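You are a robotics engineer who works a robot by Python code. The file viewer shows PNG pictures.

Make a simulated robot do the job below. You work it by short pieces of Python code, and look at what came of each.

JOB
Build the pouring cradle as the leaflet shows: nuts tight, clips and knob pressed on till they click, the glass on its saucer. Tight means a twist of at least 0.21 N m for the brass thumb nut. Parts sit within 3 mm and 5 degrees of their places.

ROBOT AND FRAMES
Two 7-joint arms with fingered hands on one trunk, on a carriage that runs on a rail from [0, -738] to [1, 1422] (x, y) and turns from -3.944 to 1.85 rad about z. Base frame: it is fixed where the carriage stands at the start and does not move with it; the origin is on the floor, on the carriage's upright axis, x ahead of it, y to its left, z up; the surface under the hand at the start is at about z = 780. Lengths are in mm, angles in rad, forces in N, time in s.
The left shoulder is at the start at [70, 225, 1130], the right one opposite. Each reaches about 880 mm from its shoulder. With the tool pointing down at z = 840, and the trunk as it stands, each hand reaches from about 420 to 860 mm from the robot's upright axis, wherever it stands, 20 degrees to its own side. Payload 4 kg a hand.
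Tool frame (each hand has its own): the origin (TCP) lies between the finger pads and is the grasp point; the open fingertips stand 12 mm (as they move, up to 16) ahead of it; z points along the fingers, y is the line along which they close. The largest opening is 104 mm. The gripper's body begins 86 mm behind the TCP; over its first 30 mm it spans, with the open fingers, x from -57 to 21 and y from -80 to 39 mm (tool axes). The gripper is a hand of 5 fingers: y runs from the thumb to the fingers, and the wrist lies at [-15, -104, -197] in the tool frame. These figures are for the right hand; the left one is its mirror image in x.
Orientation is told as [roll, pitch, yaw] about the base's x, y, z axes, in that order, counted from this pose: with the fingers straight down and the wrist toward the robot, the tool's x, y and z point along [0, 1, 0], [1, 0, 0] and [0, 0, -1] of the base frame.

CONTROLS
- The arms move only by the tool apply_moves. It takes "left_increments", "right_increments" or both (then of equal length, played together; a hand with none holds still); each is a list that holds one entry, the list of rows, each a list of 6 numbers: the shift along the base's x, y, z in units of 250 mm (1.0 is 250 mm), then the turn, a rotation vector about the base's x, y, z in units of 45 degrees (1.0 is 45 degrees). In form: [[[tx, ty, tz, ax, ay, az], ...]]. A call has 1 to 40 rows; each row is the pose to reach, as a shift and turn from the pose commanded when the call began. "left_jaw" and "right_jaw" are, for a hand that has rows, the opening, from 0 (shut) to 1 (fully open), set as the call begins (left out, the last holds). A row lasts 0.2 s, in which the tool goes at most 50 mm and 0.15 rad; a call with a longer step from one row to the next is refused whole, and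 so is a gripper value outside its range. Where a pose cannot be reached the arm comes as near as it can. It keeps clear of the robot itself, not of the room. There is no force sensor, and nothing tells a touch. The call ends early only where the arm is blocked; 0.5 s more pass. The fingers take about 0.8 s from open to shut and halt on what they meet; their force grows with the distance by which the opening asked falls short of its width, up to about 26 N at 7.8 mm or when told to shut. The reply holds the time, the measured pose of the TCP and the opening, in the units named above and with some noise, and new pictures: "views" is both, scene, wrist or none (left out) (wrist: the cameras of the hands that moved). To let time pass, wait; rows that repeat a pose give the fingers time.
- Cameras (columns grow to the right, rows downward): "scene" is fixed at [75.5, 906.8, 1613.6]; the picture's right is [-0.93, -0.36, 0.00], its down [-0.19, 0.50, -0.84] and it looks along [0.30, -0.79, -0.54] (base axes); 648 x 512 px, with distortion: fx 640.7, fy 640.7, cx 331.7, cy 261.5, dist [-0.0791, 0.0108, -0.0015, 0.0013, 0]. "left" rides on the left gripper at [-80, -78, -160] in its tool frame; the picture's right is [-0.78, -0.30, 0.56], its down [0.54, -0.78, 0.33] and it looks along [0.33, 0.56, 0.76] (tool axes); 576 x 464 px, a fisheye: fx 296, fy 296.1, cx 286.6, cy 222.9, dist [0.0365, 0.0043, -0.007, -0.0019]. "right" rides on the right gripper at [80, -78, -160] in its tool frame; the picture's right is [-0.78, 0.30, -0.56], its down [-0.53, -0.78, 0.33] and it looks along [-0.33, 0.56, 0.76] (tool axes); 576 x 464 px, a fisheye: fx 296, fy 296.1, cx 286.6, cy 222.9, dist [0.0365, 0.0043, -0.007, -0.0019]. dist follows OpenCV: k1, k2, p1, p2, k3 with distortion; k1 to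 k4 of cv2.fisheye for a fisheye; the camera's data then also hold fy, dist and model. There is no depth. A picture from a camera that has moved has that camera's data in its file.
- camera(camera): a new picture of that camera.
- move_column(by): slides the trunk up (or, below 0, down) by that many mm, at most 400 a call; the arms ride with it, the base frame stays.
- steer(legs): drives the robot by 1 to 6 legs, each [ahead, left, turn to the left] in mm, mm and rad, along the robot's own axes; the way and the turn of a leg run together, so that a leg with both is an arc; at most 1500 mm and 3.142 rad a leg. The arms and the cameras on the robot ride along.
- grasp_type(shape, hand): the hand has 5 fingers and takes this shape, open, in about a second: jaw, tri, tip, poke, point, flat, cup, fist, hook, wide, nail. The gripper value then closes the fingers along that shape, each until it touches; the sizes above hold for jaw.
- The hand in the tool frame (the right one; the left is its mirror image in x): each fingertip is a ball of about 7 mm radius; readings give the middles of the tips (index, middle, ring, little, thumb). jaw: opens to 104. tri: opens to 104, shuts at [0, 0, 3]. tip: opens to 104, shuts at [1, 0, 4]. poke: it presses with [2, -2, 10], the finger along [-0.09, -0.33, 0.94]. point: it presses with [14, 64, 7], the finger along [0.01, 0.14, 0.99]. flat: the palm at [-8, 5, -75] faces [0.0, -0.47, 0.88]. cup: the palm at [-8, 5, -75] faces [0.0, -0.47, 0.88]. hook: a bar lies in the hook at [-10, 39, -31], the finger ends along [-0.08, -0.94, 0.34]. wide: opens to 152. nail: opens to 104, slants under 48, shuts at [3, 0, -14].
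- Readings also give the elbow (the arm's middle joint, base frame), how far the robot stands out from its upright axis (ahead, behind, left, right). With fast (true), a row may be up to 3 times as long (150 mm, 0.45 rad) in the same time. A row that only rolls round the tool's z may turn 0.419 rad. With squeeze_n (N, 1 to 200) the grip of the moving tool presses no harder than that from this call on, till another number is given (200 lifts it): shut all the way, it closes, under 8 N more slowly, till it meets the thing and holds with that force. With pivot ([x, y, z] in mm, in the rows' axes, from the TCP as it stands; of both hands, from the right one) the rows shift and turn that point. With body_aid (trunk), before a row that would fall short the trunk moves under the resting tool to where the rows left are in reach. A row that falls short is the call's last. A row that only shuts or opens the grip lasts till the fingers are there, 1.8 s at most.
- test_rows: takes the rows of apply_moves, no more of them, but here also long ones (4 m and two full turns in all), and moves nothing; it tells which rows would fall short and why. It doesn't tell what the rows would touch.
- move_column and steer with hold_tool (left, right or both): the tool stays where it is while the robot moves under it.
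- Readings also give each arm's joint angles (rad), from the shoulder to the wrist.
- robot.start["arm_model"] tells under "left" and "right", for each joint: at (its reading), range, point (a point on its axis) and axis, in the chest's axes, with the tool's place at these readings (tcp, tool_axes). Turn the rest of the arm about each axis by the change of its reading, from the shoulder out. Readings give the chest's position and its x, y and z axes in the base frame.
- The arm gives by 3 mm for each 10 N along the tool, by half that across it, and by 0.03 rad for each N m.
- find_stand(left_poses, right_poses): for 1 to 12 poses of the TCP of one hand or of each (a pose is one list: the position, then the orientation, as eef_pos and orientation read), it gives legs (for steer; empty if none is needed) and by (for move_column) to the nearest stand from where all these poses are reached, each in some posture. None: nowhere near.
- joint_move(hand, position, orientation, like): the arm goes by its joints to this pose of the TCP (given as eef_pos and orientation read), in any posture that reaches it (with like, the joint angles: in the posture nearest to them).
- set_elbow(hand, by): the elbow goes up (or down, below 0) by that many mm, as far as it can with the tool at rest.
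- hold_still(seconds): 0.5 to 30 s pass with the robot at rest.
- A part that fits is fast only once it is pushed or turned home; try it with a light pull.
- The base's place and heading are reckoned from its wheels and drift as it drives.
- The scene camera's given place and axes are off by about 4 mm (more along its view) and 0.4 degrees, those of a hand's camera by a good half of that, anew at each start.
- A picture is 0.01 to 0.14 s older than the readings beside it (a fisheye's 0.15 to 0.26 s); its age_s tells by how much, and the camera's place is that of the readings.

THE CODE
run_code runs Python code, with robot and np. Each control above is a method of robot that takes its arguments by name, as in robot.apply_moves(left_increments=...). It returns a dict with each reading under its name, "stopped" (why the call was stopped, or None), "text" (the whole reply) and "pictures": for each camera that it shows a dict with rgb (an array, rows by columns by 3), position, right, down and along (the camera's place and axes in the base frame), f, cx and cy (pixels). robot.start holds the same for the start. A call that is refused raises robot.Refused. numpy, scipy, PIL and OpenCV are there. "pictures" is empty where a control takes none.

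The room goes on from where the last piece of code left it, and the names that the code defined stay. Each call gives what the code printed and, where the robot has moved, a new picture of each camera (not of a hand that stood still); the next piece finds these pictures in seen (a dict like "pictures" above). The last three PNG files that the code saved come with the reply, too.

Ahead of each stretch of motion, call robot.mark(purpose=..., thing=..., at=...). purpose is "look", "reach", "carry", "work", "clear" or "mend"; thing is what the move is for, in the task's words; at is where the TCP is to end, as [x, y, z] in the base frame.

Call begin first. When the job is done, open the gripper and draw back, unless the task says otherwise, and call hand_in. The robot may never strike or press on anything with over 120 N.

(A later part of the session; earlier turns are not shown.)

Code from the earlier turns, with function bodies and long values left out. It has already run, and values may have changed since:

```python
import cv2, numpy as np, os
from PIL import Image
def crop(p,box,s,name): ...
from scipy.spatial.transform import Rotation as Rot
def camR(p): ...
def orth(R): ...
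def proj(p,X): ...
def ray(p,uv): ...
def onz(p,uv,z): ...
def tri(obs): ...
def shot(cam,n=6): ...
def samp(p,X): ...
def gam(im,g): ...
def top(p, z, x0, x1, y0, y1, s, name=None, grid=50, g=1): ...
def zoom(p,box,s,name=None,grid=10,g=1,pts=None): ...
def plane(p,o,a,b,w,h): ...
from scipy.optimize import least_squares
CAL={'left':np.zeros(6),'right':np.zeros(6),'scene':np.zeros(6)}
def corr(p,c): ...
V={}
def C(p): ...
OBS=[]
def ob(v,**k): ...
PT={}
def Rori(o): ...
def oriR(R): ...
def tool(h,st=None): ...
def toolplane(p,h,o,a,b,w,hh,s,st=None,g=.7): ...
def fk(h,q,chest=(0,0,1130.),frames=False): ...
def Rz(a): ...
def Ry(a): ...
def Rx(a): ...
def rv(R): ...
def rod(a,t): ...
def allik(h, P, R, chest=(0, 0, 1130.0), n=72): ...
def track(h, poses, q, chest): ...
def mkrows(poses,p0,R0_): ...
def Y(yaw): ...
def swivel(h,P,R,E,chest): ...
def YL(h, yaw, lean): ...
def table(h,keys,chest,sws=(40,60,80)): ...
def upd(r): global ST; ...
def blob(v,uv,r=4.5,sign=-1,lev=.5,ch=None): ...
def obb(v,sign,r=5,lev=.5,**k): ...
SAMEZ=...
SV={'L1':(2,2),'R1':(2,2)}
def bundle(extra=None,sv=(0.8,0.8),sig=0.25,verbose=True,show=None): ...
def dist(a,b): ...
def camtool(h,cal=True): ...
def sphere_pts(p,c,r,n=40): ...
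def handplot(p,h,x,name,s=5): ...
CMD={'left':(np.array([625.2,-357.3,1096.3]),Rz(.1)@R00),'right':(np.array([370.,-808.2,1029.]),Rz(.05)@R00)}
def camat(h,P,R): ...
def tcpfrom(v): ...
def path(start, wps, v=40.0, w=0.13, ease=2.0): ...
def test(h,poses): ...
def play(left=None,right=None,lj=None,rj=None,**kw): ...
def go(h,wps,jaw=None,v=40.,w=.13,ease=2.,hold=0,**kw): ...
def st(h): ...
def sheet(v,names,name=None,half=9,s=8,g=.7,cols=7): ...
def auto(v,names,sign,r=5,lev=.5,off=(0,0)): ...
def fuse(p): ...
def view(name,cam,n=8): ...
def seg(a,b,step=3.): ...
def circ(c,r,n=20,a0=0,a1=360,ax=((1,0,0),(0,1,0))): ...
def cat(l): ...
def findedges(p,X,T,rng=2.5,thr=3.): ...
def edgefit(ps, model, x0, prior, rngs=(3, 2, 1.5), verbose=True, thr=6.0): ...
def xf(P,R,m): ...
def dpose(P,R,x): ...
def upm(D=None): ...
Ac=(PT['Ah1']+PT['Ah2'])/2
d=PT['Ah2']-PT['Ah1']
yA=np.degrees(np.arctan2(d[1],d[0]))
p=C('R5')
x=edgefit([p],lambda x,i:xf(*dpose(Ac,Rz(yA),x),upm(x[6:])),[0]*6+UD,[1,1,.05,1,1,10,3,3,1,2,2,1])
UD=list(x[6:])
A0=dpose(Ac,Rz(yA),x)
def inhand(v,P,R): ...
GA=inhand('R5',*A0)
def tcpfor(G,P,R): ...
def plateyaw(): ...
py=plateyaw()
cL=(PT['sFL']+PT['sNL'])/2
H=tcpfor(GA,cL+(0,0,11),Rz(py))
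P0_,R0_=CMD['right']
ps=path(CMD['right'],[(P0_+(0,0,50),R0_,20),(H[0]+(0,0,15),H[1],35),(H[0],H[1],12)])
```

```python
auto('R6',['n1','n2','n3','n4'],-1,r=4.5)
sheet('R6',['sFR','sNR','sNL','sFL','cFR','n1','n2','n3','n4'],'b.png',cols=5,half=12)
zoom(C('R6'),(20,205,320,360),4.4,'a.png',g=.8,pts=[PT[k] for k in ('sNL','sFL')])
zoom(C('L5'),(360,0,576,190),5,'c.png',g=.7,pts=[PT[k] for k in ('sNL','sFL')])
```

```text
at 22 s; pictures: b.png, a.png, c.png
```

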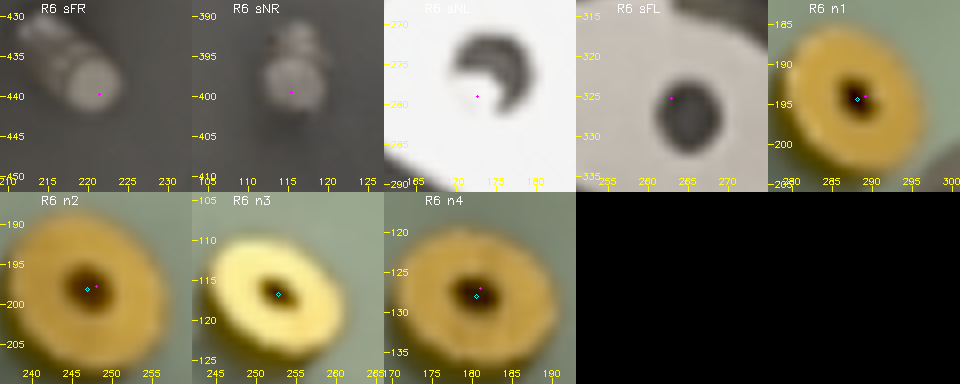

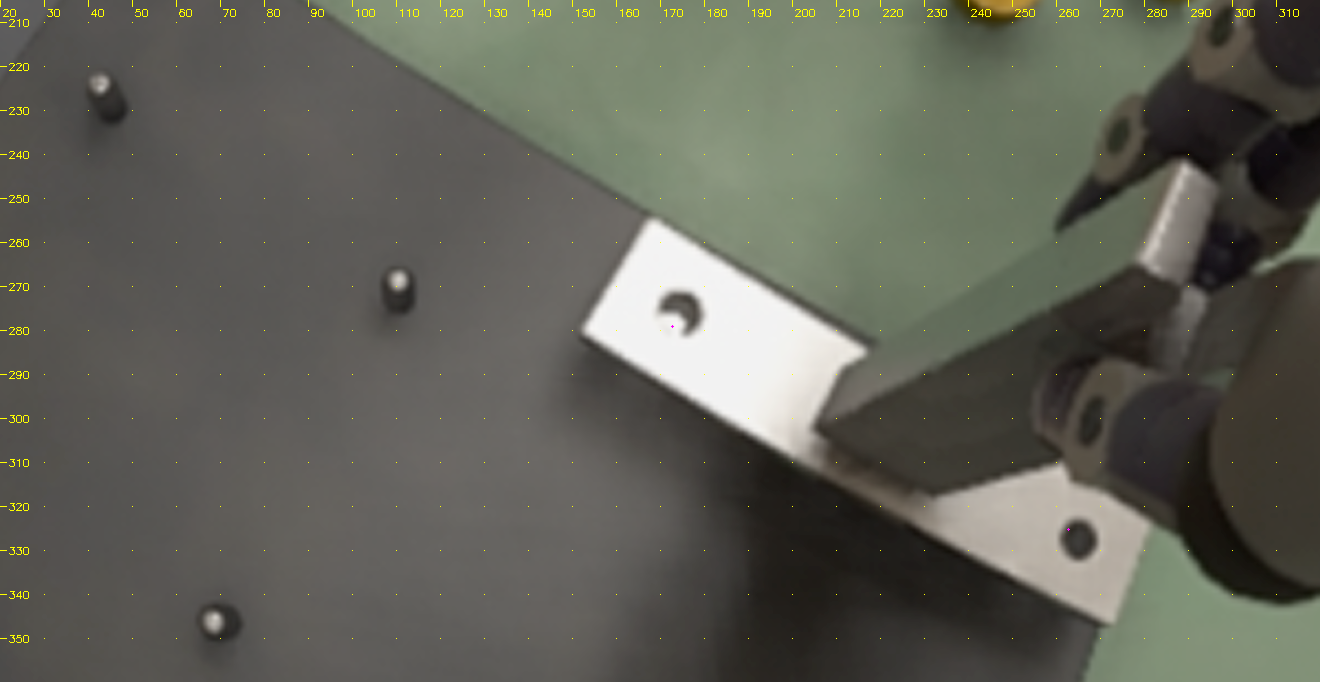

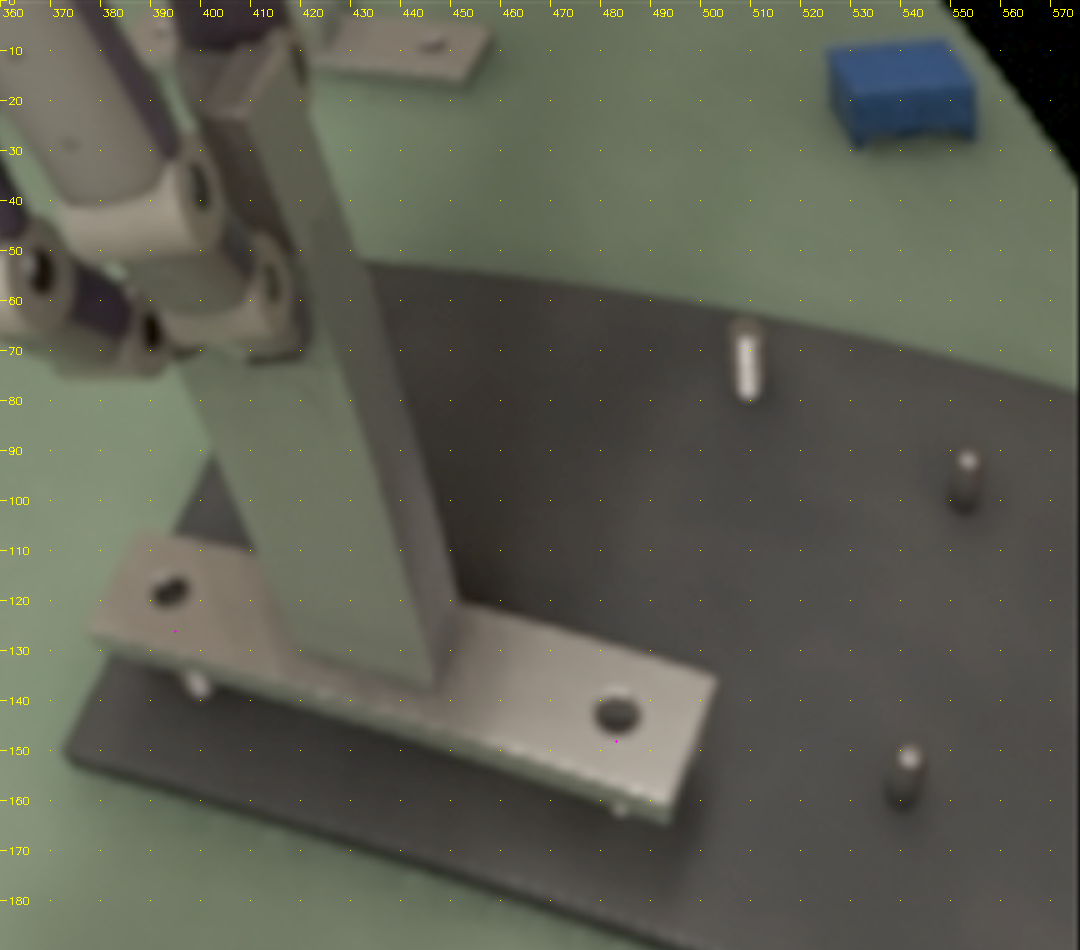

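```python
ob('R6',sFR=(220.5,438.3),sNR=(116,398.6)); obb('R6',1,r=3.5,lev=.55,gFL=(110.5,268.6),gNL=(42.8,224),gFR=(68.6,346))
obb('R1',1,r=3,gFL=(26.8,189.5),gFR=(76.5,221.3),gNR=(43.5,278.5)); obb('L4',1,r=3,gFL=(541.9,151.6),gFR=(553.7,92)); obb('L2',1,r=3,gFR=(453.2,459.3))
obb('R3',1,r=2.5,gFL=(71.5,104),gFR=(61,147.5),gNL=(26.5,99.5),gNR=(12,143.5))
SAMEZ.append(['gFL','gFR','gNL','gNR'])
def rect(P,cal): return [(np.linalg.norm(P['sFL']-P['sNL'])-104)/.15,(np.linalg.norm(P['sFR']-P['sNR'])-104)/.15,(np.linalg.norm(P['sFR']-P['sNL'])-np.linalg.norm(P['sFL']-P['sNR']))/.15,(np.linalg.norm(P['Ah1']-P['Ah2'])-104)/.15]
bundle(rect,sv=(.7,.8),show=['sFL','sFR','sNL','sNR','gFL','gFR','gNL','gNR','R6','L4','n1','n2','n3','n4'])
def same(vnew,vold):
    for k in ('position','right','down','along','dv'): V[vnew][k]=V[vold][k]
same('L5','L4')
py=plateyaw(); cL=(PT['sFL']+PT['sNL'])/2; print(py,cL)
Pt,Rt=tcpfrom('R6'); A1=(Pt+Rt@GA[0],Rt@GA[1])
def holesfit(v,X0):
    pass
x=edgefit([C('R6')],lambda x,i:xf(*dpose(*A1,x),upm()),[0]*6,[5,5,5,50,50,50],rngs=(5,4,3,2,1.5))
A2=dpose(*A1,x)
def report(A,a,b):
    h=[A[0]+A[1]@(s,0,0) for s in (-52,52)]
    print('near hole-stud',h[0]-PT[a],'far',h[1]-PT[b],'rot',np.degrees(rv(A[1]@Rz(py).T)))
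report(A2,'sNL','sFL')
print(proj(C('L5'),[A2[0]+A2[1]@(s,0,0) for s in (-52,52)]))
Image.fromarray(np.hstack([zoom(C('R6'),(140,215,320,360),4,g=.8,pts=xf(*A2,upm())[0]),zoom(C('L5'),(370,40,515,185),4,g=.7,pts=np.vstack([xf(*A2,upm())[0],xf(*A2,cat([seg((-68,15,0),(68,15,0)),seg((68,-15,0),(68,15,0))]))[0]]))])).save('a.png')
```

```text
blob moved L4 gFL (541.9, 151.6) [541.54 151.04]
blob moved L4 gFR (553.7, 92) [553.11  91.54]
blob moved R3 gFL (71.5, 104) [ 71.18 103.52]
blob moved R3 gFR (61, 147.5) [ 60.32 145.12]
blob moved R3 gNL (26.5, 99.5) [25.34 98.7 ]
blob moved R3 gNR (12, 143.5) [ 10.99 140.96]
left [-1.03  3.98  5.44  0.72  0.13  1.52] [1.42 1.16 1.83 1.36 1.55 1.43]
right [ 3.02 -0.93 -0.33 -1.24  0.6  -1.31] [1.35 1.09 1.81 1.34 1.22 1.32]
scene [-4.78  0.85  1.71 -2.56  2.19  2.25] [2.68 2.74 2.6  1.55 1.75 1.65]
L4 [-0.12  0.48 -0.02 -0.18 -0.03  0.64]
R6 [ 0.54 -0.49 -1.48 -0.21  0.25  0.43]
gFL [ 385.06 -260.93  807.92] [0.8 0.7 2.3] 
gFR [ 389.76 -342.93  807.91] [0.8 0.7 2.3] 
gNL [ 303.51 -265.5   807.9 ] [0.8 0.7 2.3] 
gNR [ 307.66 -347.81  807.9 ] [0.8 0.7 2.3] 
n1 [513.41 -50.01 795.9 ] [0.9 0.8 2.3] 
n2 [467.27 -95.29 795.87] [0.8 0.8 2.3] 
n3 [409.29  35.55 795.9 ] [0.9 0.9 2.3] 
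n4 [343.29 -64.06 795.87] [0.9 0.8 2.3] 
sFL [ 544.62 -231.24  813.08] [0.8 0.8 2.3] 
sFR [ 551.76 -355.19  813.08] [0.8 0.8 2.3] R2:0.4 S1:0.4
sNL [ 440.89 -237.17  813.11] [0.8 0.7 2.3] 
sNR [ 447.98 -361.16  813.08] [0.8 0.7 2.3] S1:0.5
3.2813820185669798 [ 492.76 -234.2   813.09]
fit [ -0.69  -2.32  -0.31 -18.72   8.97 -40.58] sd [0.09 0.1  0.3  1.29 0.86 1.35] n 143 med 0.15 out 5
near hole-stud [-0.4   0.23 12.54] far [-0.14 -4.28 11.67] rot [-0.85  0.47 -2.5 ]
[[483.47 141.79]
 [394.08 117.63]]
at 22 s; pictures: a.png
```

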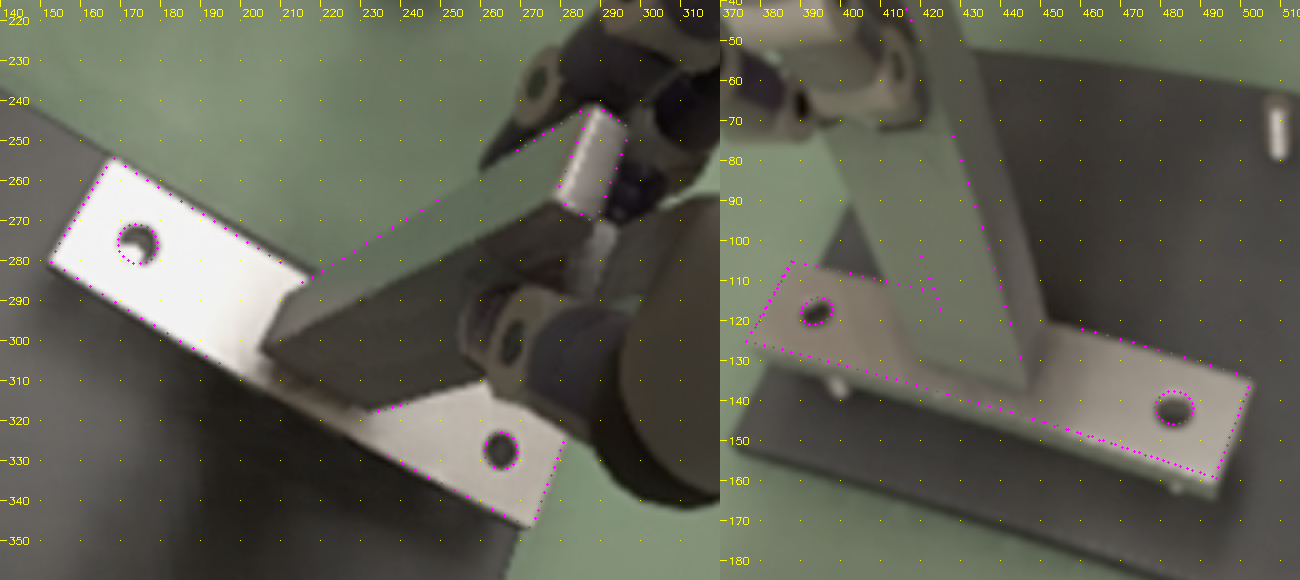

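```python
def corrected(h,A,At):
    dR=At[1]@A[1].T; P,R=CMD[h]; return At[0]+dR@(P-A[0]),dR@R
def pnp(v,prior=(1.2,1.5),sig=.25):
    p=V[v]; l=[(PT[n],uv) for w,n,uv in OBS if w==v and n in PT]; X=np.array([a for a,_ in l]); U=np.array([b for _,b in l])
    s=least_squares(lambda d:np.r_[((proj(corr(p,CAL[p['cam']]+d),X)-U)/sig).ravel(),d/np.repeat(prior,3)],np.zeros(6),loss='soft_l1')
    p['dv']=s.x; print(v,'dv',s.x,'res',np.linalg.norm(proj(C(v),X)-U,axis=1))
def follow(v,ref,names,half=7):
    # find landmarks of view ref again in view v, by warping their patches
    p=C(v); q=C(ref); o=np.arange(-half,half+.01,.5); A,B=np.meshgrid(o,o)
    for n in names:
        u=proj(p,PT[n])
        if not(half+4<u[0]<572-half and half+4<u[1]<460-half): continue
        G=np.stack([A+u[0],B+u[1]],-1); Xw=onz(p,G.reshape(-1,2),PT[n][2]); ur=[o_[2] for o_ in OBS if o_[0]==ref and o_[1]==n]
        Uq=(proj(q,Xw)+((np.array(ur[0])-proj(q,PT[n])) if ur else 0)).reshape(A.shape+(2,)).astype(np.float32)
        T=cv2.remap(q['rgb'].astype(np.float32),Uq[...,0],Uq[...,1],cv2.INTER_CUBIC); im=p['rgb'].astype(np.float32); W=np.exp(-(A*A+B*B)/(2*(half*.55)**2))[...,None]
        def sc(d):
            I=cv2.remap(im,(G[...,0]+d[0]).astype(np.float32),(G[...,1]+d[1]).astype(np.float32),cv2.INTER_CUBIC)
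            a=I-(I*W).sum((0,1))/W.sum(); b=T-(T*W).sum((0,1))/W.sum(); return (W*a*b).sum()/np.sqrt((W*a*a).sum()*(W*b*b).sum())
        d=np.zeros(2)
        for stp,k in ((1,4),(.25,3),(.0625,3)):
            c=[d+np.array([i,j])*stp for i in range(-k,k+1) for j in range(-k,k+1)]; s=[sc(x) for x in c]; d=c[int(np.argmax(s))]
        if max(s)>.85: ob(v,**{n:u+d})
        else: print('lost',n,round(max(s),2))
LM=['n1','n2','n3','n4','sFR','sNR','gFL','gFR','gNL']
T=corrected('right',A2,(cL+(0,0,8),Rz(py)))
go('right',[T],v=5,w=.03,ease=1,hold=1); st('right')
view('R7','right'); follow('R7','R6',LM); pnp('R7')
def refit(v,vold,Aold,model,rngs=(3,2,1.5)):
    G=inhand(vold,*Aold); Pt,Rt=tcpfrom(v); A1=(Pt+Rt@G[0],Rt@G[1])
    return dpose(*A1,edgefit([C(v)],lambda x,i:xf(*dpose(*A1,x),model),[0]*6,[3,3,3,40,40,40],rngs=rngs))
A3=refit('R7','R6',A2,upm()); report(A3,'sNL','sFL')
view('L6','left'); same('L6','L4')
def upshow(vr,vl,A,st_,box=(370,40,515,185)):
    Image.fromarray(np.hstack([zoom(C(vr),(140,215,320,360),4,g=.8,pts=np.vstack([xf(*A,upm())[0]]+[PT[s] for s in st_])),zoom(C(vl),box,4,g=.7,pts=np.vstack([xf(*A,cat([circ((-52,0,0),4.7,10),circ((52,0,0),4.7,10)]))[0]]+[PT[s] for s in st_]))])).save('a.png')
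upshow('R7','L6',A3,['sNL','sFL'])
```

```text
right t 23.4 cmd [ 491.62 -232.4   927.9 ] eef-cmd [-0.92  0.    1.3 ] rot [ 4.4   0.71 -3.96] fk-cmd [ 0.36 -0.13 -0.04] [ 2.83 -0.1  -6.17] w 9.1 
  q [0.983, 0.298, -1.063, 1.541, 1.415, -1.314, -0.628] elbow [351.9, -596.3, 1055.9] tips [[9.4, 10.4, 3.9], [-9.8, 10.2, 4.4], [1.5, -15.5, 3.0]]
R7 dv [-0.33  0.3   0.79 -1.87  0.58  0.79] res [0.18 0.19 0.04 0.08 0.1  0.46 0.09 0.05 0.1 ]
fit [  1.04  -1.04   0.39  -8.17 -13.17 -22.86] sd [0.09 0.11 0.31 1.26 0.86 1.45] n 144 med 0.15 out 5
near hole-stud [ 0.43 -0.23  7.65] far [ 0.64 -2.93  9.03] rot [-0.56 -0.76 -1.51]
at 23 s; pictures: scene, a.png
```

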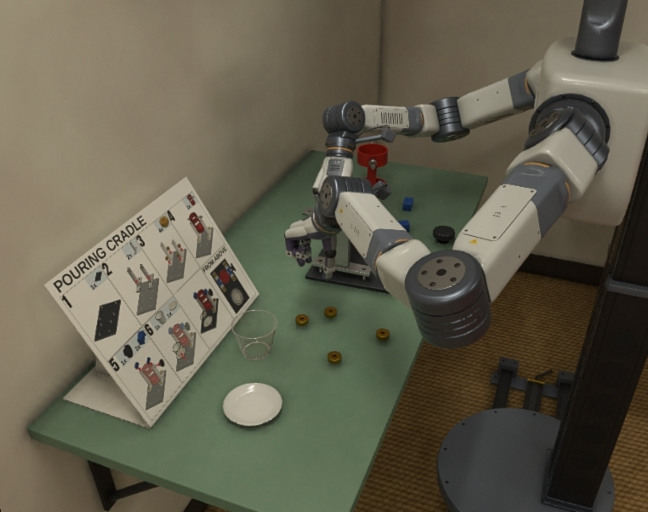

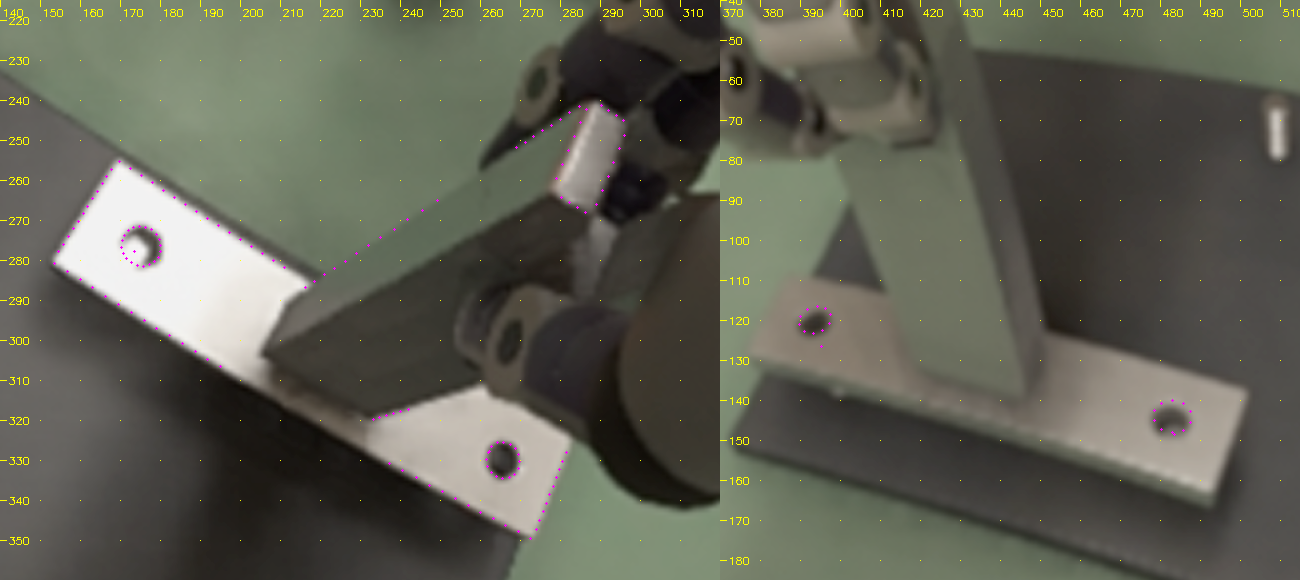

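```python
T=corrected('right',A3,(cL+(0,0,8.5),Rz(py)))
go('right',[T],jaw=6/102,v=5,w=.04,ease=1,hold=2); st('right')
view('R8','right'); follow('R8','R6',LM); pnp('R8')
A4=refit('R8','R7',A3,upm(),rngs=(4,3,2,1.5)); report(A4,'sNL','sFL')
view('L6','left'); same('L6','L4'); upshow('R8','L6',A4,['sNL','sFL'])
```

```text
right t 24.6 cmd [ 492.43 -231.89  928.1 ] eef-cmd [ 0.67 -0.11  0.6 ] rot [-3.19  2.77  0.99] fk-cmd [ 0.49 -0.21 -0.07] [-1.75  3.43 -3.26] w 10.0 
  q [0.988, 0.286, -1.058, 1.508, 1.447, -1.332, -0.67] elbow [353.6, -592.0, 1058.1] tips [[9.4, 10.4, 3.9], [-9.3, 9.6, 4.5], [1.7, -15.0, 2.8]]
lost n1 0.59
R8 dv [-0.21 -0.38  0.53 -0.46  0.42  1.05] res [0.15 0.07 0.1  0.04 0.7  0.07 0.12 0.26]
fit [  1.12  -1.38  -0.   -10.66 -16.39 -25.1 ] sd [0.09 0.11 0.31 1.12 0.86 1.41] n 142 med 0.13 out 2
near hole-stud [ 0.46 -0.19  7.6 ] far [ 0.66 -2.33  8.87] rot [-0.86 -0.73 -1.19]
at 25 s; pictures: scene, a.png
```

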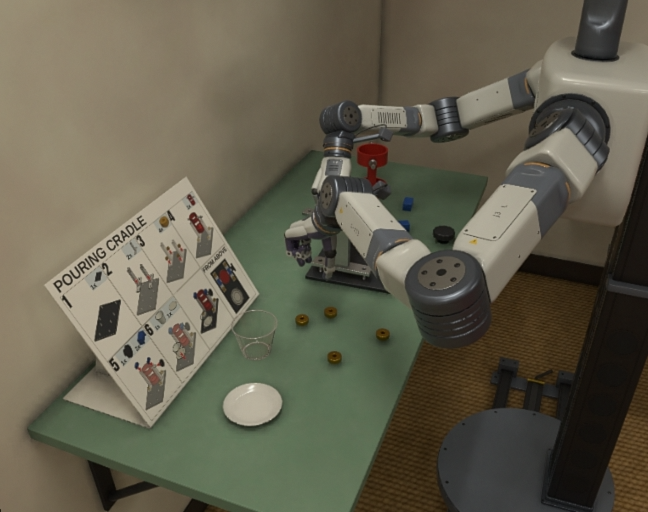

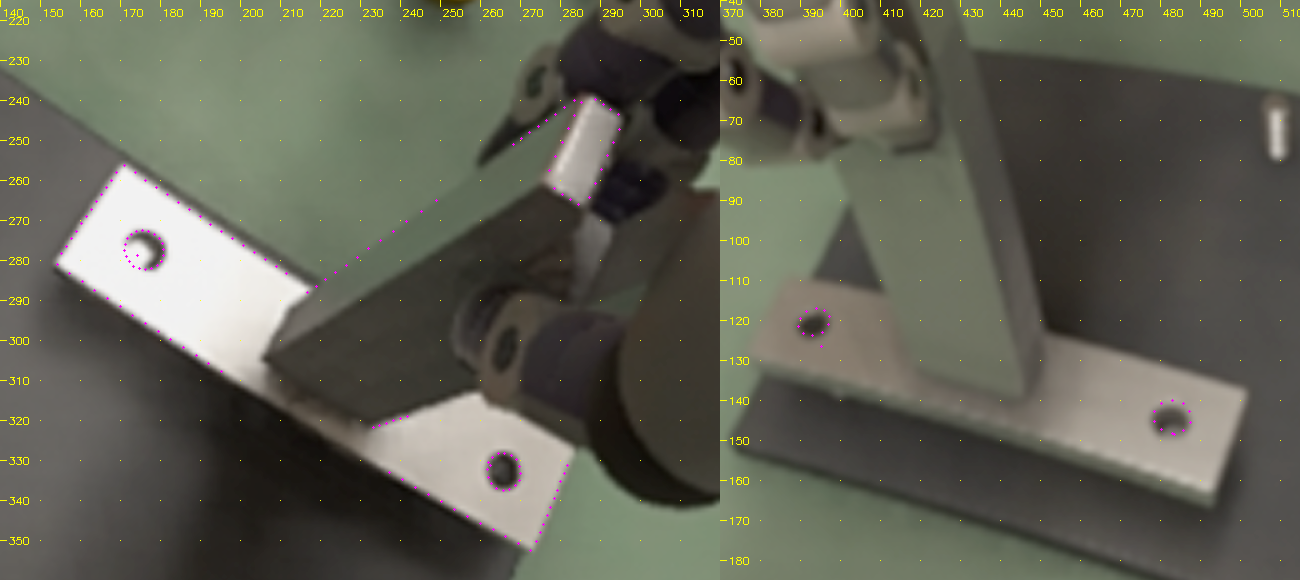

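```python
robot.mark(purpose='mend',thing='first upright',at=list(CMD['right'][0]+(0,0,3)))
go('right',[(CMD['right'][0]+(0,0,3),CMD['right'][1])],v=5,ease=1,hold=1); st('right')
view('R9','right'); follow('R9','R6',LM); pnp('R9')
A5=refit('R9','R8',A4,upm(),rngs=(5,4,3,2,1.5)); report(A5,'sNL','sFL')
view('L6','left'); same('L6','L4'); upshow('R9','L6',A5,['sNL','sFL'])
```

```text
right t 25.4 cmd [ 492.43 -231.89  931.1 ] eef-cmd [-0.23 -0.71 -0.6 ] rot [-3.19  2.77 -1.01] fk-cmd [ 0.3  -0.19 -1.14] [-1.07  3.94 -2.47] w 9.6 
  q [0.99, 0.286, -1.056, 1.51, 1.449, -1.335, -0.668] elbow [353.4, -593.3, 1058.3] tips [[8.9, 9.4, 3.8], [-9.3, 9.6, 4.5], [-0.3, -16.1, 2.5]]
lost n1 0.63
R9 dv [-0.67  0.26  1.24 -1.94  0.25  1.52] res [0.16 0.13 0.1  0.11 1.1  0.07 0.08 0.11]
fit [-0.42  1.9  -0.3  17.92 10.3  46.88] sd [0.09 0.11 0.31 1.15 0.85 1.41] n 145 med 0.15 out 3
near hole-stud [ 0.55 -1.51  8.46] far [0.47 1.1  8.75] rot [ 0.14 -0.13  1.43]
at 25 s; pictures: scene, a.png
```

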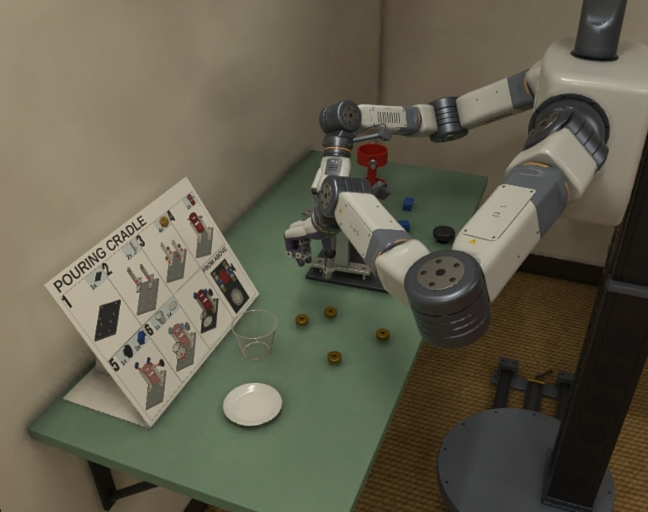

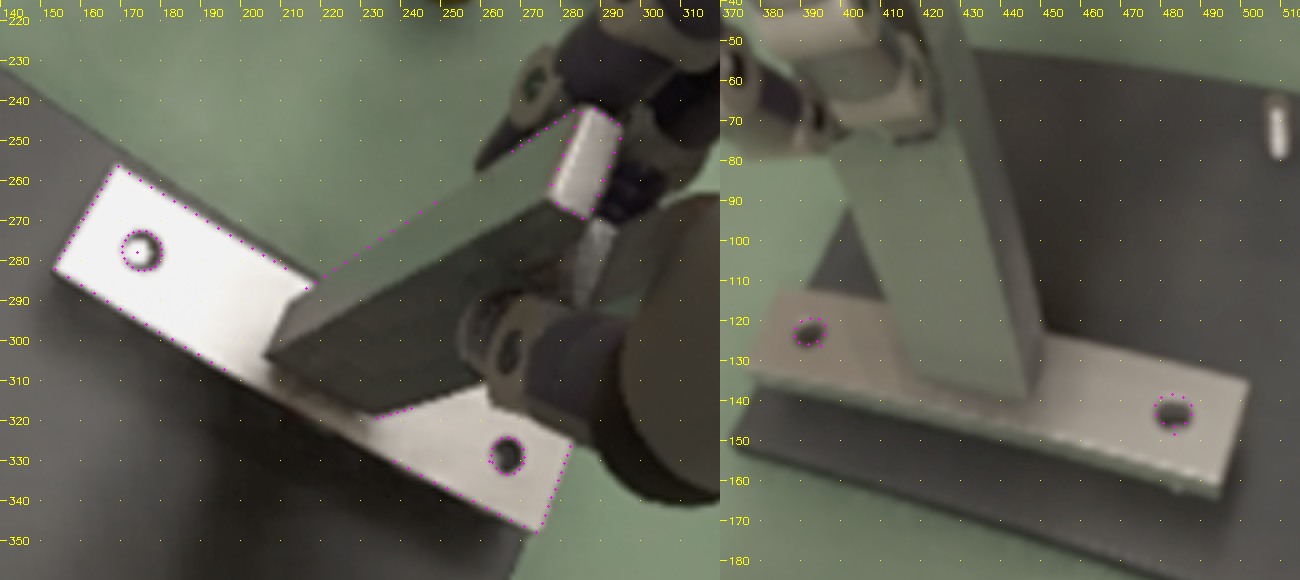

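```python
robot.mark(purpose='carry',thing='first upright',at=list(CMD['right'][0]-(0,0,24)))
T=corrected('right',A5,(cL+(0,0,10),Rz(py)))
go('right',[T],v=5,w=.04,ease=1,hold=1); st('right')
LM=['n2','n3','n4','sFR','sNR','gFL','gFR','gNL']
view('R10','right'); follow('R10','R6',LM); pnp('R10')
A6=refit('R10','R9',A5,upm(),rngs=(4,3,2,1.5)); report(A6,'sNL','sFL')
view('L6','left'); same('L6','L4'); upshow('R10','L6',A6,['sNL','sFL'])
```

```text
right t 26.0 cmd [ 492.24 -231.41  932.49] eef-cmd [ 0.86  0.31 -0.89] rot [2.03 2.78 5.01] fk-cmd [ 0.09  0.63 -0.66] [1.11 0.65 3.59] w 9.3 
  q [0.99, 0.288, -1.056, 1.522, 1.438, -1.328, -0.641] elbow [353.4, -593.3, 1058.3] tips [[8.9, 9.4, 3.8], [-9.0, 10.5, 3.9], [-1.6, -15.9, 3.3]]
R10 dv [-1.07  0.39  0.56  0.57 -1.38 -4.47] res [0.15 0.13 0.09 0.2  0.21 0.06 0.1  0.17]
fit [ -1.23   1.61  -0.36  13.89  21.88 133.21] sd [0.08 0.12 0.35 1.16 1.09 1.48] n 139 med 0.16 out 4
near hole-stud [-0.22 -4.96 11.08] far [-2.08 10.    9.41] rot [0.97 1.07 8.3 ]
at 26 s; pictures: scene, a.png
```

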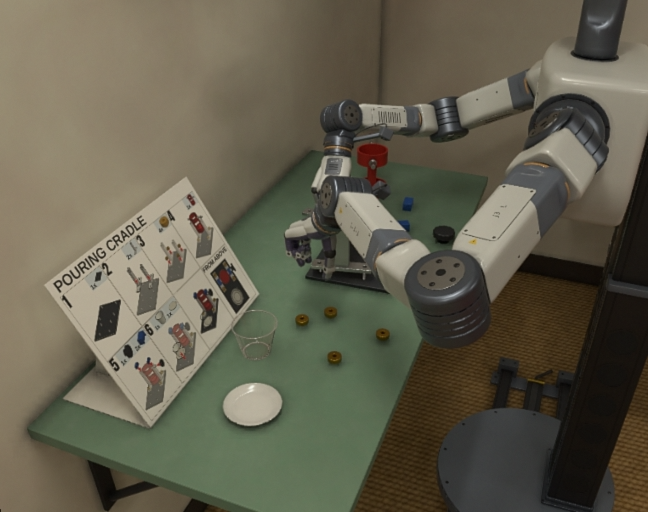

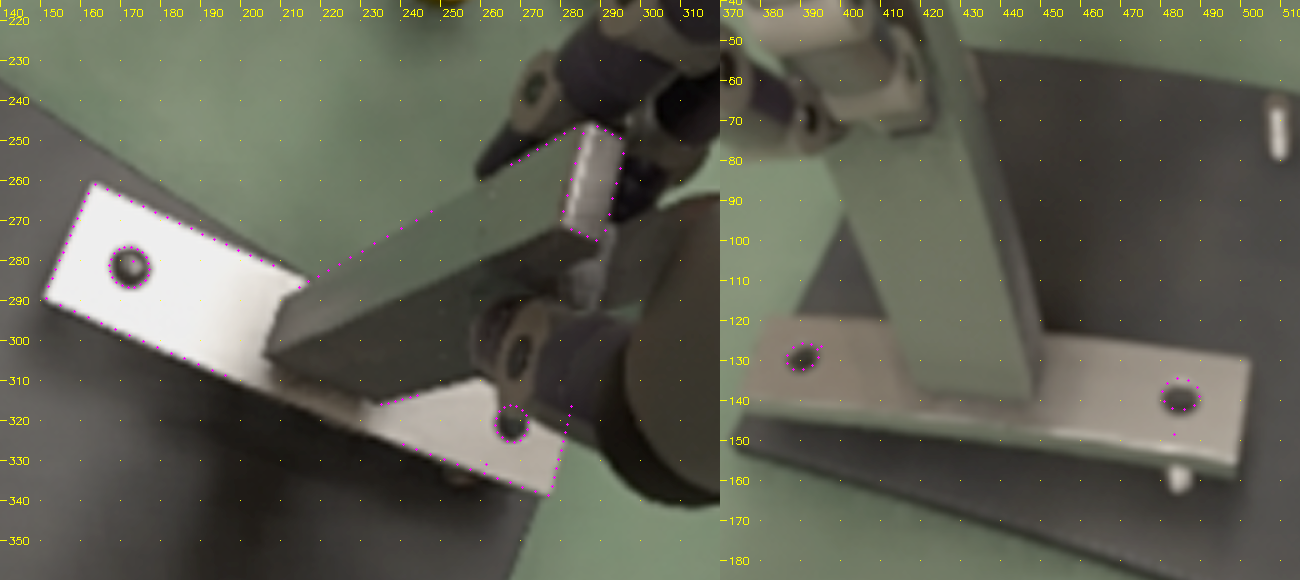

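```python
robot.mark(purpose='mend',thing='first upright',at=list(CMD['right'][0]+(0,0,2)))
go('right',[(CMD['right'][0]+(0,0,2),CMD['right'][1])],jaw=11/102,v=5,ease=1,hold=5,squeeze_n=9); st('right')
view('R11','right'); follow('R11','R6',LM); pnp('R11')
def upfit(v,guess):
    best=None
    for yw in (-8,-4,0,4,8):
        A1=(guess[0],Rz(yw)@guess[1]); x=edgefit([C(v)],lambda x,i:xf(*dpose(*A1,x),upm()),[0]*6,[4,4,3,50,50,80],rngs=(5,4,3,2,1.5),verbose=False)
        A=dpose(*A1,x); X,T=xf(*A,upm()); u,n,ok,g=findedges(C(v),X,T,1.5,6); s=(ok&(np.linalg.norm(u-proj(C(v),X),axis=1)<.5)).sum()
        if best is None or s>best[0]: best=(s,A)
    print('inliers',best[0],'of',len(X)); return best[1]
Pt,Rt=tcpfrom('R11'); A7=upfit('R11',(Pt+Rt@GA[0],Rt@GA[1])); report(A7,'sNL','sFL')
print('in hand',inhand('R11',*A7)[0]-GA[0],np.degrees(rv(A7[1]@(Rt@GA[1]).T)))
view('L6','left'); same('L6','L4'); upshow('R11','L6',A7,['sNL','sFL'])
```

```text
right t 27.9 cmd [ 492.24 -231.41  934.49] eef-cmd [ 1.96 -0.79 -0.99] rot [2.03 2.77 3.01] fk-cmd [-0.06  0.15 -1.63] [0.23 3.48 3.18] w 14.0 
  q [0.991, 0.288, -1.054, 1.522, 1.44, -1.332, -0.639] elbow [355.7, -591.9, 1055.7] tips [[9.9, 11.1, 3.6], [-9.0, 11.9, 4.5], [-1.1, -16.6, 2.4]]
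R11 dv [-0.26 -0.43  0.2  -1.8   0.94  1.01] res [0.08 0.04 0.17 0.19 0.43 0.04 0.06 0.07]
inliers 128 of 146
near hole-stud [ 1.85 -4.85  8.91] far [0.14 9.43 8.99] rot [0.88 0.08 7.92]
in hand [-1.92 -1.77  4.09] [-0.4  -0.56  5.28]
at 28 s; pictures: scene, right, a.png
```

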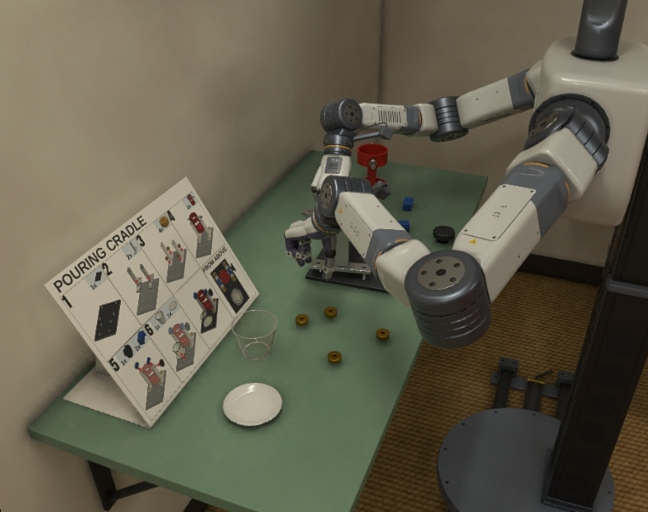

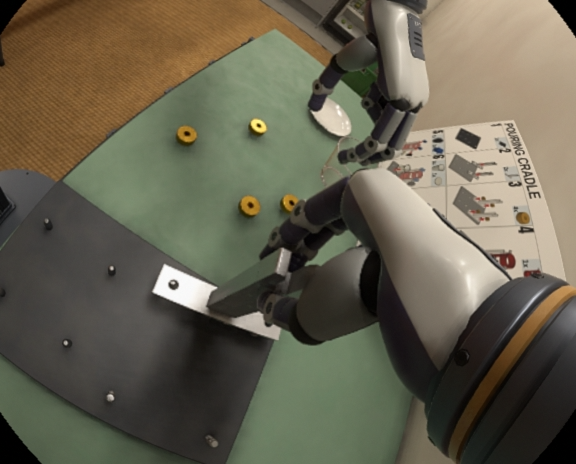

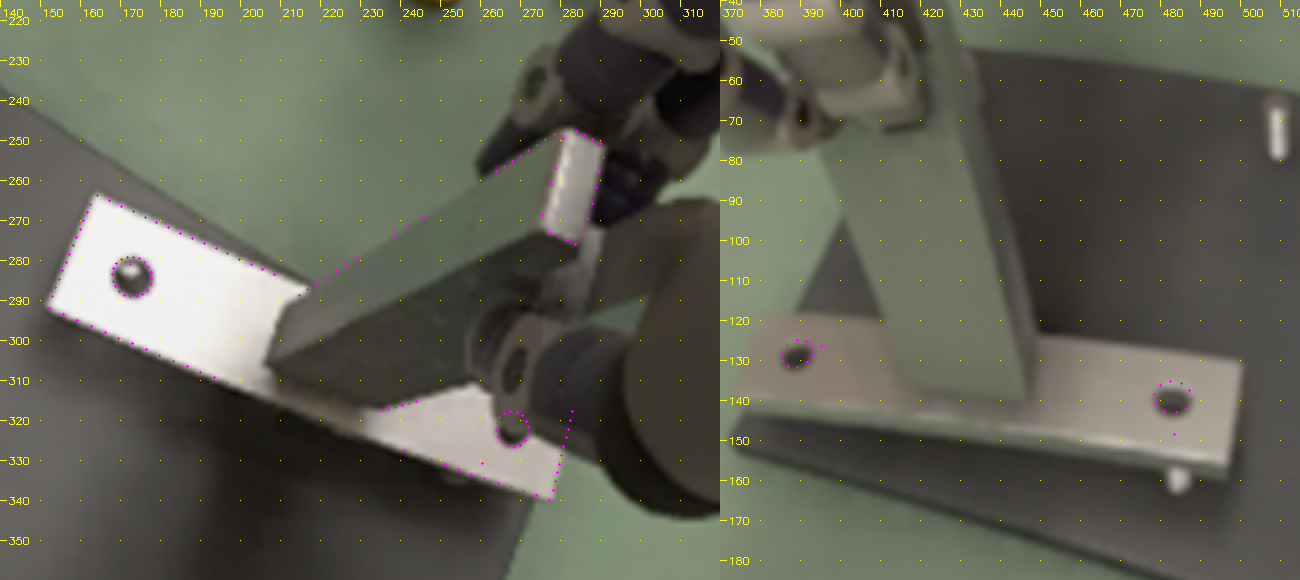

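```python
P,R=CMD['right']; T=corrected('right',A7,(cL+(0,0,14),Rz(py+2)))
go('right',[(P+(0,0,4),R,5),T],v=5,w=.06,ease=1,hold=4); st('right')
def meas(v,ref='R6',s=('sNL','sFL'),G=None,box=(370,40,515,185),lref='L4'):
    view(v,'right'); follow(v,ref,LM); pnp(v); G=G or GA
    Pt,Rt=tcpfrom(v); A=upfit(v,(Pt+Rt@(G[0]+DZ),Rt@G[1])); report(A,*s)
    print('in hand',inhand(v,*A)[0]-G[0],np.degrees(rv(A[1]@(Rt@G[1]).T)),'tcp-cmd',Pt-CMD['right'][0],1e3*rv(Rt@CMD['right'][1].T))
    view('L6','left'); same('L6',lref); upshow(v,'L6',A,s,box); return A
DZ=np.array([0,0,4.])
A8=meas('R12')
```

```text
right t 29.8 cmd [ 491.2  -231.81  939.51] eef-cmd [ 0.9  -0.99 -0.11] rot [-2.32 -0.54  2.34] fk-cmd [ 1.04  0.7  -1.31] [-1.99 -0.36  1.53] w 9.9 
  q [0.991, 0.305, -1.058, 1.58, 1.372, -1.307, -0.497] elbow [352.9, -599.3, 1057.8] tips [[9.0, 10.3, 3.3], [-9.1, 11.5, 4.2], [-1.5, -15.2, 3.6]]
R12 dv [-0.48 -0.37  0.63 -1.    0.8   0.92] res [0.1  0.12 0.12 0.22 0.87 0.07 0.06 0.15]
inliers 61 of 146
near hole-stud [-0.69 -5.23  9.43] far [-1.08  0.15  6.38] rot [-2.48  1.5   3.  ]
in hand [-0.73 -4.24 10.55] [-2.7   1.33  6.33] tcp-cmd [ 0.95  0.29 -1.03] [-3.09 -0.44  0.72]
at 30 s; pictures: scene, right, a.png
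```

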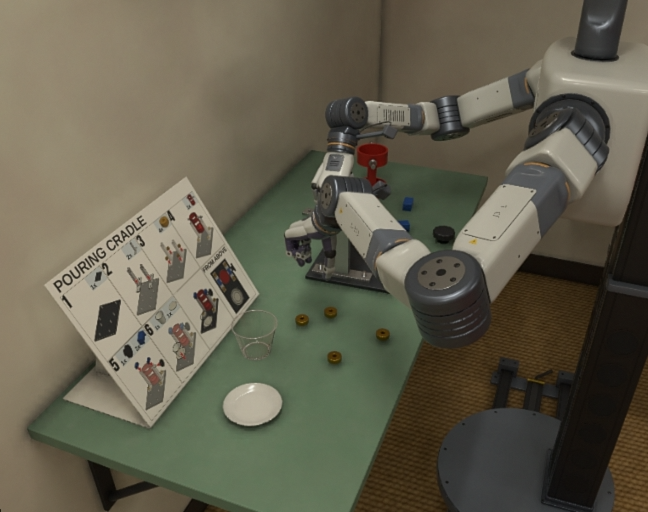

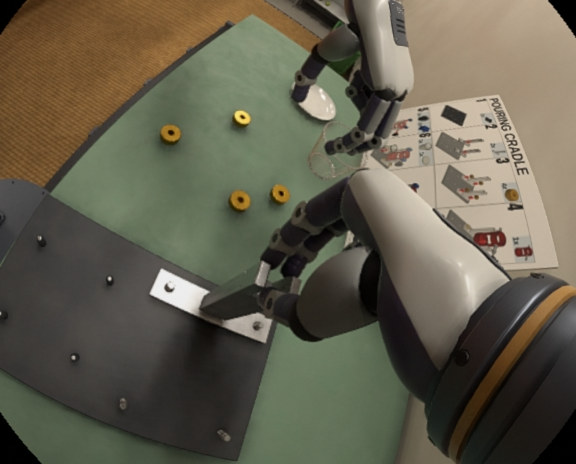

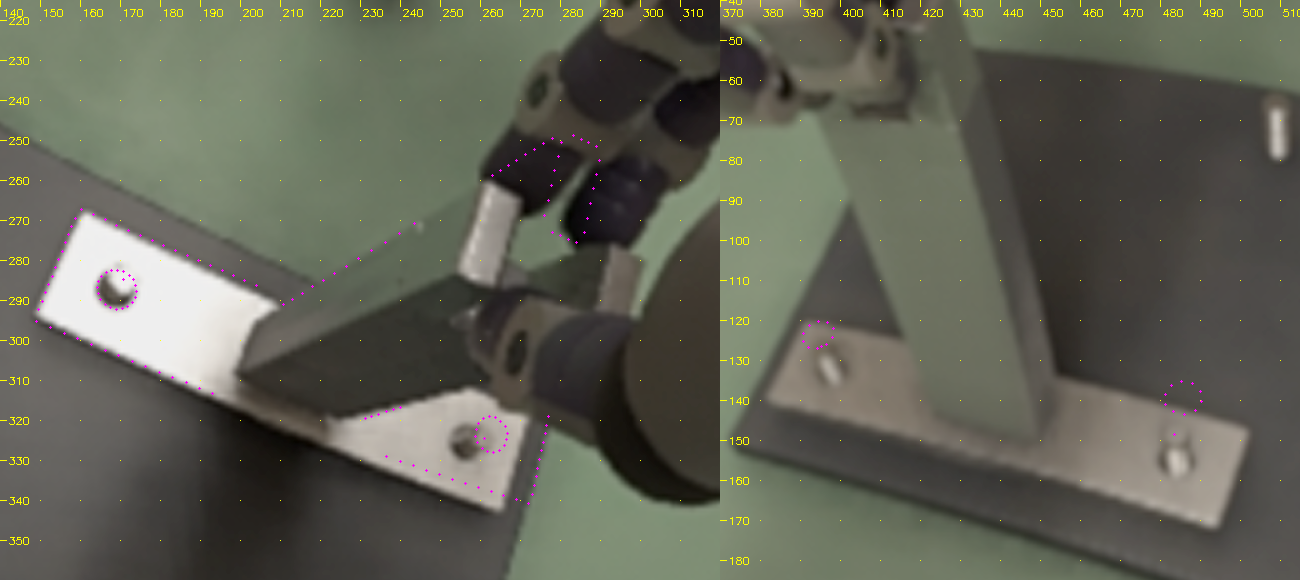

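```python
robot.mark(purpose='clear',thing='first upright',at=[491,-232,980])
P,R=CMD['right']
Bc=(PT['Bh1']+PT['Bh2'])/2; d=PT['Bh2']-PT['Bh1']; yB=np.degrees(np.arctan2(d[1],d[0])); RB=YL('right',90+yB,-4)
print(Bc,yB,PT['Bp1'])
go('right',[(P+(0,0,1),R,1),(P+(0,0,40),R,25)],jaw=.45,ease=1)
robot.mark(purpose='reach',thing='second upright',at=[Bc[0],Bc[1],896])
go('right',[(np.array([Bc[0]-10,Bc[1]+20,980]),RB),(np.array([Bc[0],Bc[1],962]),RB,20)],hold=1); st('right')
view('R13','right'); view('L7','left'); same('L7','L4')
auto('R13',['Bh1','Bh2'],-1,r=6)
follow('R13','R4',['sFR','sNR','n1','n2','n3','n4']); pnp('R13')
zoom(C('R13'),(0,0,300,360),3.4,'a.png',g=.8,grid=20,pts=[PT[k] for k in ('sNL','sFL','sFR','sNR','Bh1','Bh2','Bp1','Bp2')])
```

```text
[ 631.55 -496.44  789.15] -2.6284963485799513 [ 619.23 -495.83  931.27]
right t 34.4 cmd [ 631.55 -496.44  962.  ] eef-cmd [-0.65  0.24  0.2 ] rot [3.05 1.06 5.08] fk-cmd [-0.61 -0.68 -0.38] [ 3.16 -0.33  2.76] w 45.9 
  q [1.127, 0.545, -0.85, 1.016, 1.625, -1.569, -1.168] elbow [348.8, -673.2, 1115.2] tips [[8.5, 30.3, 4.3], [-8.6, 31.2, 4.4], [-0.9, -32.4, 2.7]]
lost sNR 0.68
lost n2 0.42
lost n3 0.61
lost n4 0.8
R13 dv [ 0.78 -0.77 -0.03  0.18  0.98  1.5 ] res [0.09 0.05 0.05 0.16]
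at 34 s; pictures: scene, right, a.png
```

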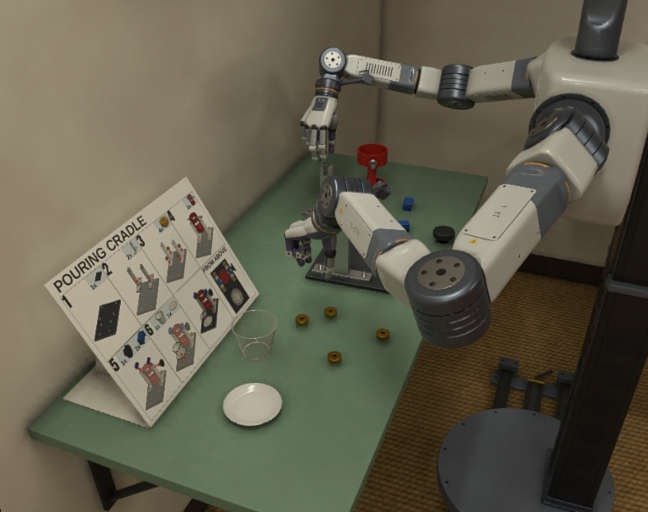

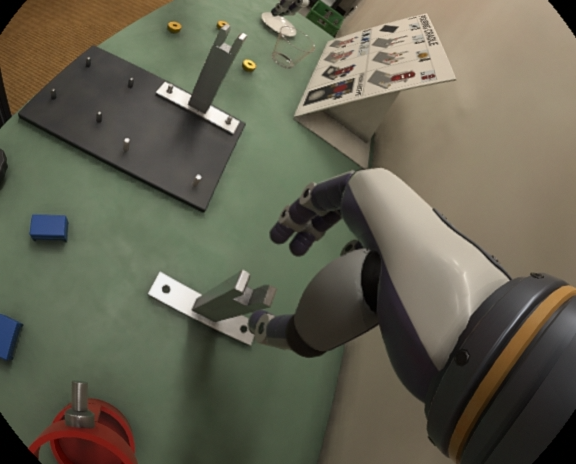

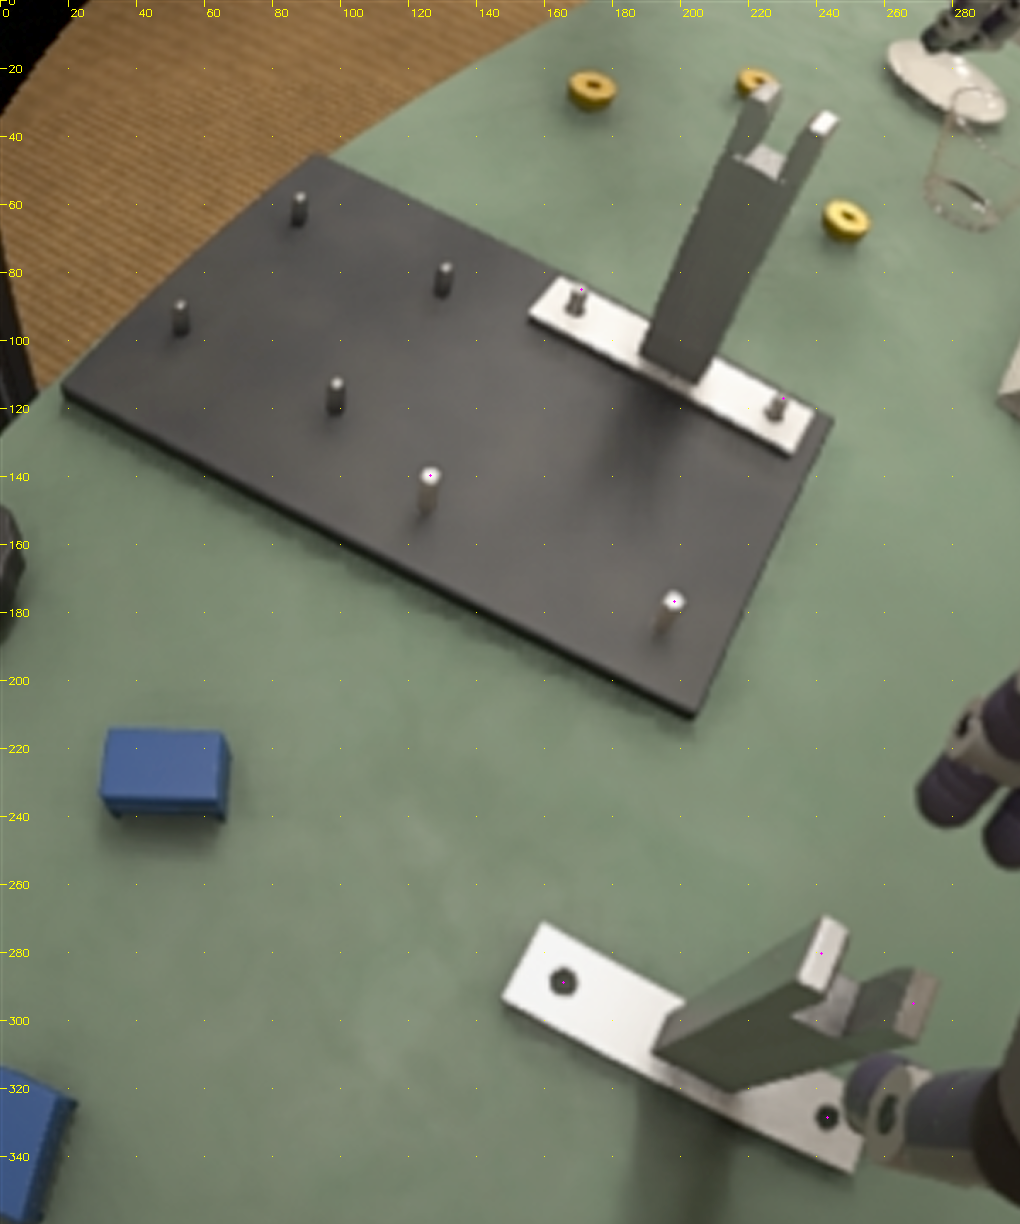

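```python
PB=np.array([Bc[0],Bc[1],PT['Bp1'][2]-34.5])
go('right',[(PB,RB)],v=25)
play(right=[CMD['right']],rj=0,squeeze_n=24); st('right')
view('R14','right'); follow('R14','R13',['sFR','sNR','gFL','gFR','gNR','gNL']); pnp('R14')
B0=upfit('R14',(Bc,Rz(yB))); print(B0[0]-Bc,np.degrees(rv(B0[1]@Rz(yB).T))); GB=inhand('R14',*B0); print(GB[0])
foot=cat([seg((-64,14.8,0),(-22,14.8,0)),seg((22,14.8,0),(64,14.8,0)),seg((-67.6,-12,0),(-67.6,12,0)),seg((67.6,-12,0),(67.6,12,0)),seg((-64,-14.8,0),(-22,-14.8,0)),seg((26,-14.8,0),(64,-14.8,0))])
x=edgefit([C('R13'),C('L7')],lambda x,i:xf(*dpose(cL-(0,0,13),Rz(py),x),foot),[0]*6,[1,1,5,1,10,20],rngs=(3,2,1.5))
AS=dpose(cL-(0,0,13),Rz(py),x); print(AS[0],PT['cFR'],PT['Bh1'],PT['sNL'])
zoom(C('L7'),(360,20,576,190),5,'c.png',g=.7,pts=np.vstack([xf(*AS,foot)[0],xf(*AS,seg((-68,15,-8),(68,15,-8)))[0]]))
```

```text
right t 37.8 cmd [ 631.55 -496.44  896.77] eef-cmd [-0.15 -0.46 -0.07] rot [3.05 1.06 5.08] fk-cmd [-1.33 -0.09 -0.44] [ 0.96 -0.03  2.93] w 9.2 
  q [1.058, 0.52, -0.894, 0.939, 1.621, -1.475, -1.269] elbow [341.9, -668.8, 1091.4] tips [[6.9, 10.6, 3.6], [-9.0, 10.4, 2.8], [0.0, -14.5, 3.3]]
R14 dv [ 0.2  -0.05  0.29  0.07  0.21 -0.35] res [0.05 0.05 0.04 0.1  0.1  0.1 ]
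inliers 135 of 146
[ 0.22 -0.61  1.01] [0.81 0.04 0.  ]
[ -8.01  -1.02 106.24]
fit [-0.26  0.03  0.42 -0.02 -4.86  1.04] sd [0.17 0.12 0.15 1.   3.23 2.71] n 150 med 0.28 out 2
[ 492.5  -234.18  800.51] [ 580.49 -380.76  791.93] [ 579.61 -494.06  789.16] [ 440.89 -237.17  813.11]
at 38 s; pictures: scene, right, c.png
```

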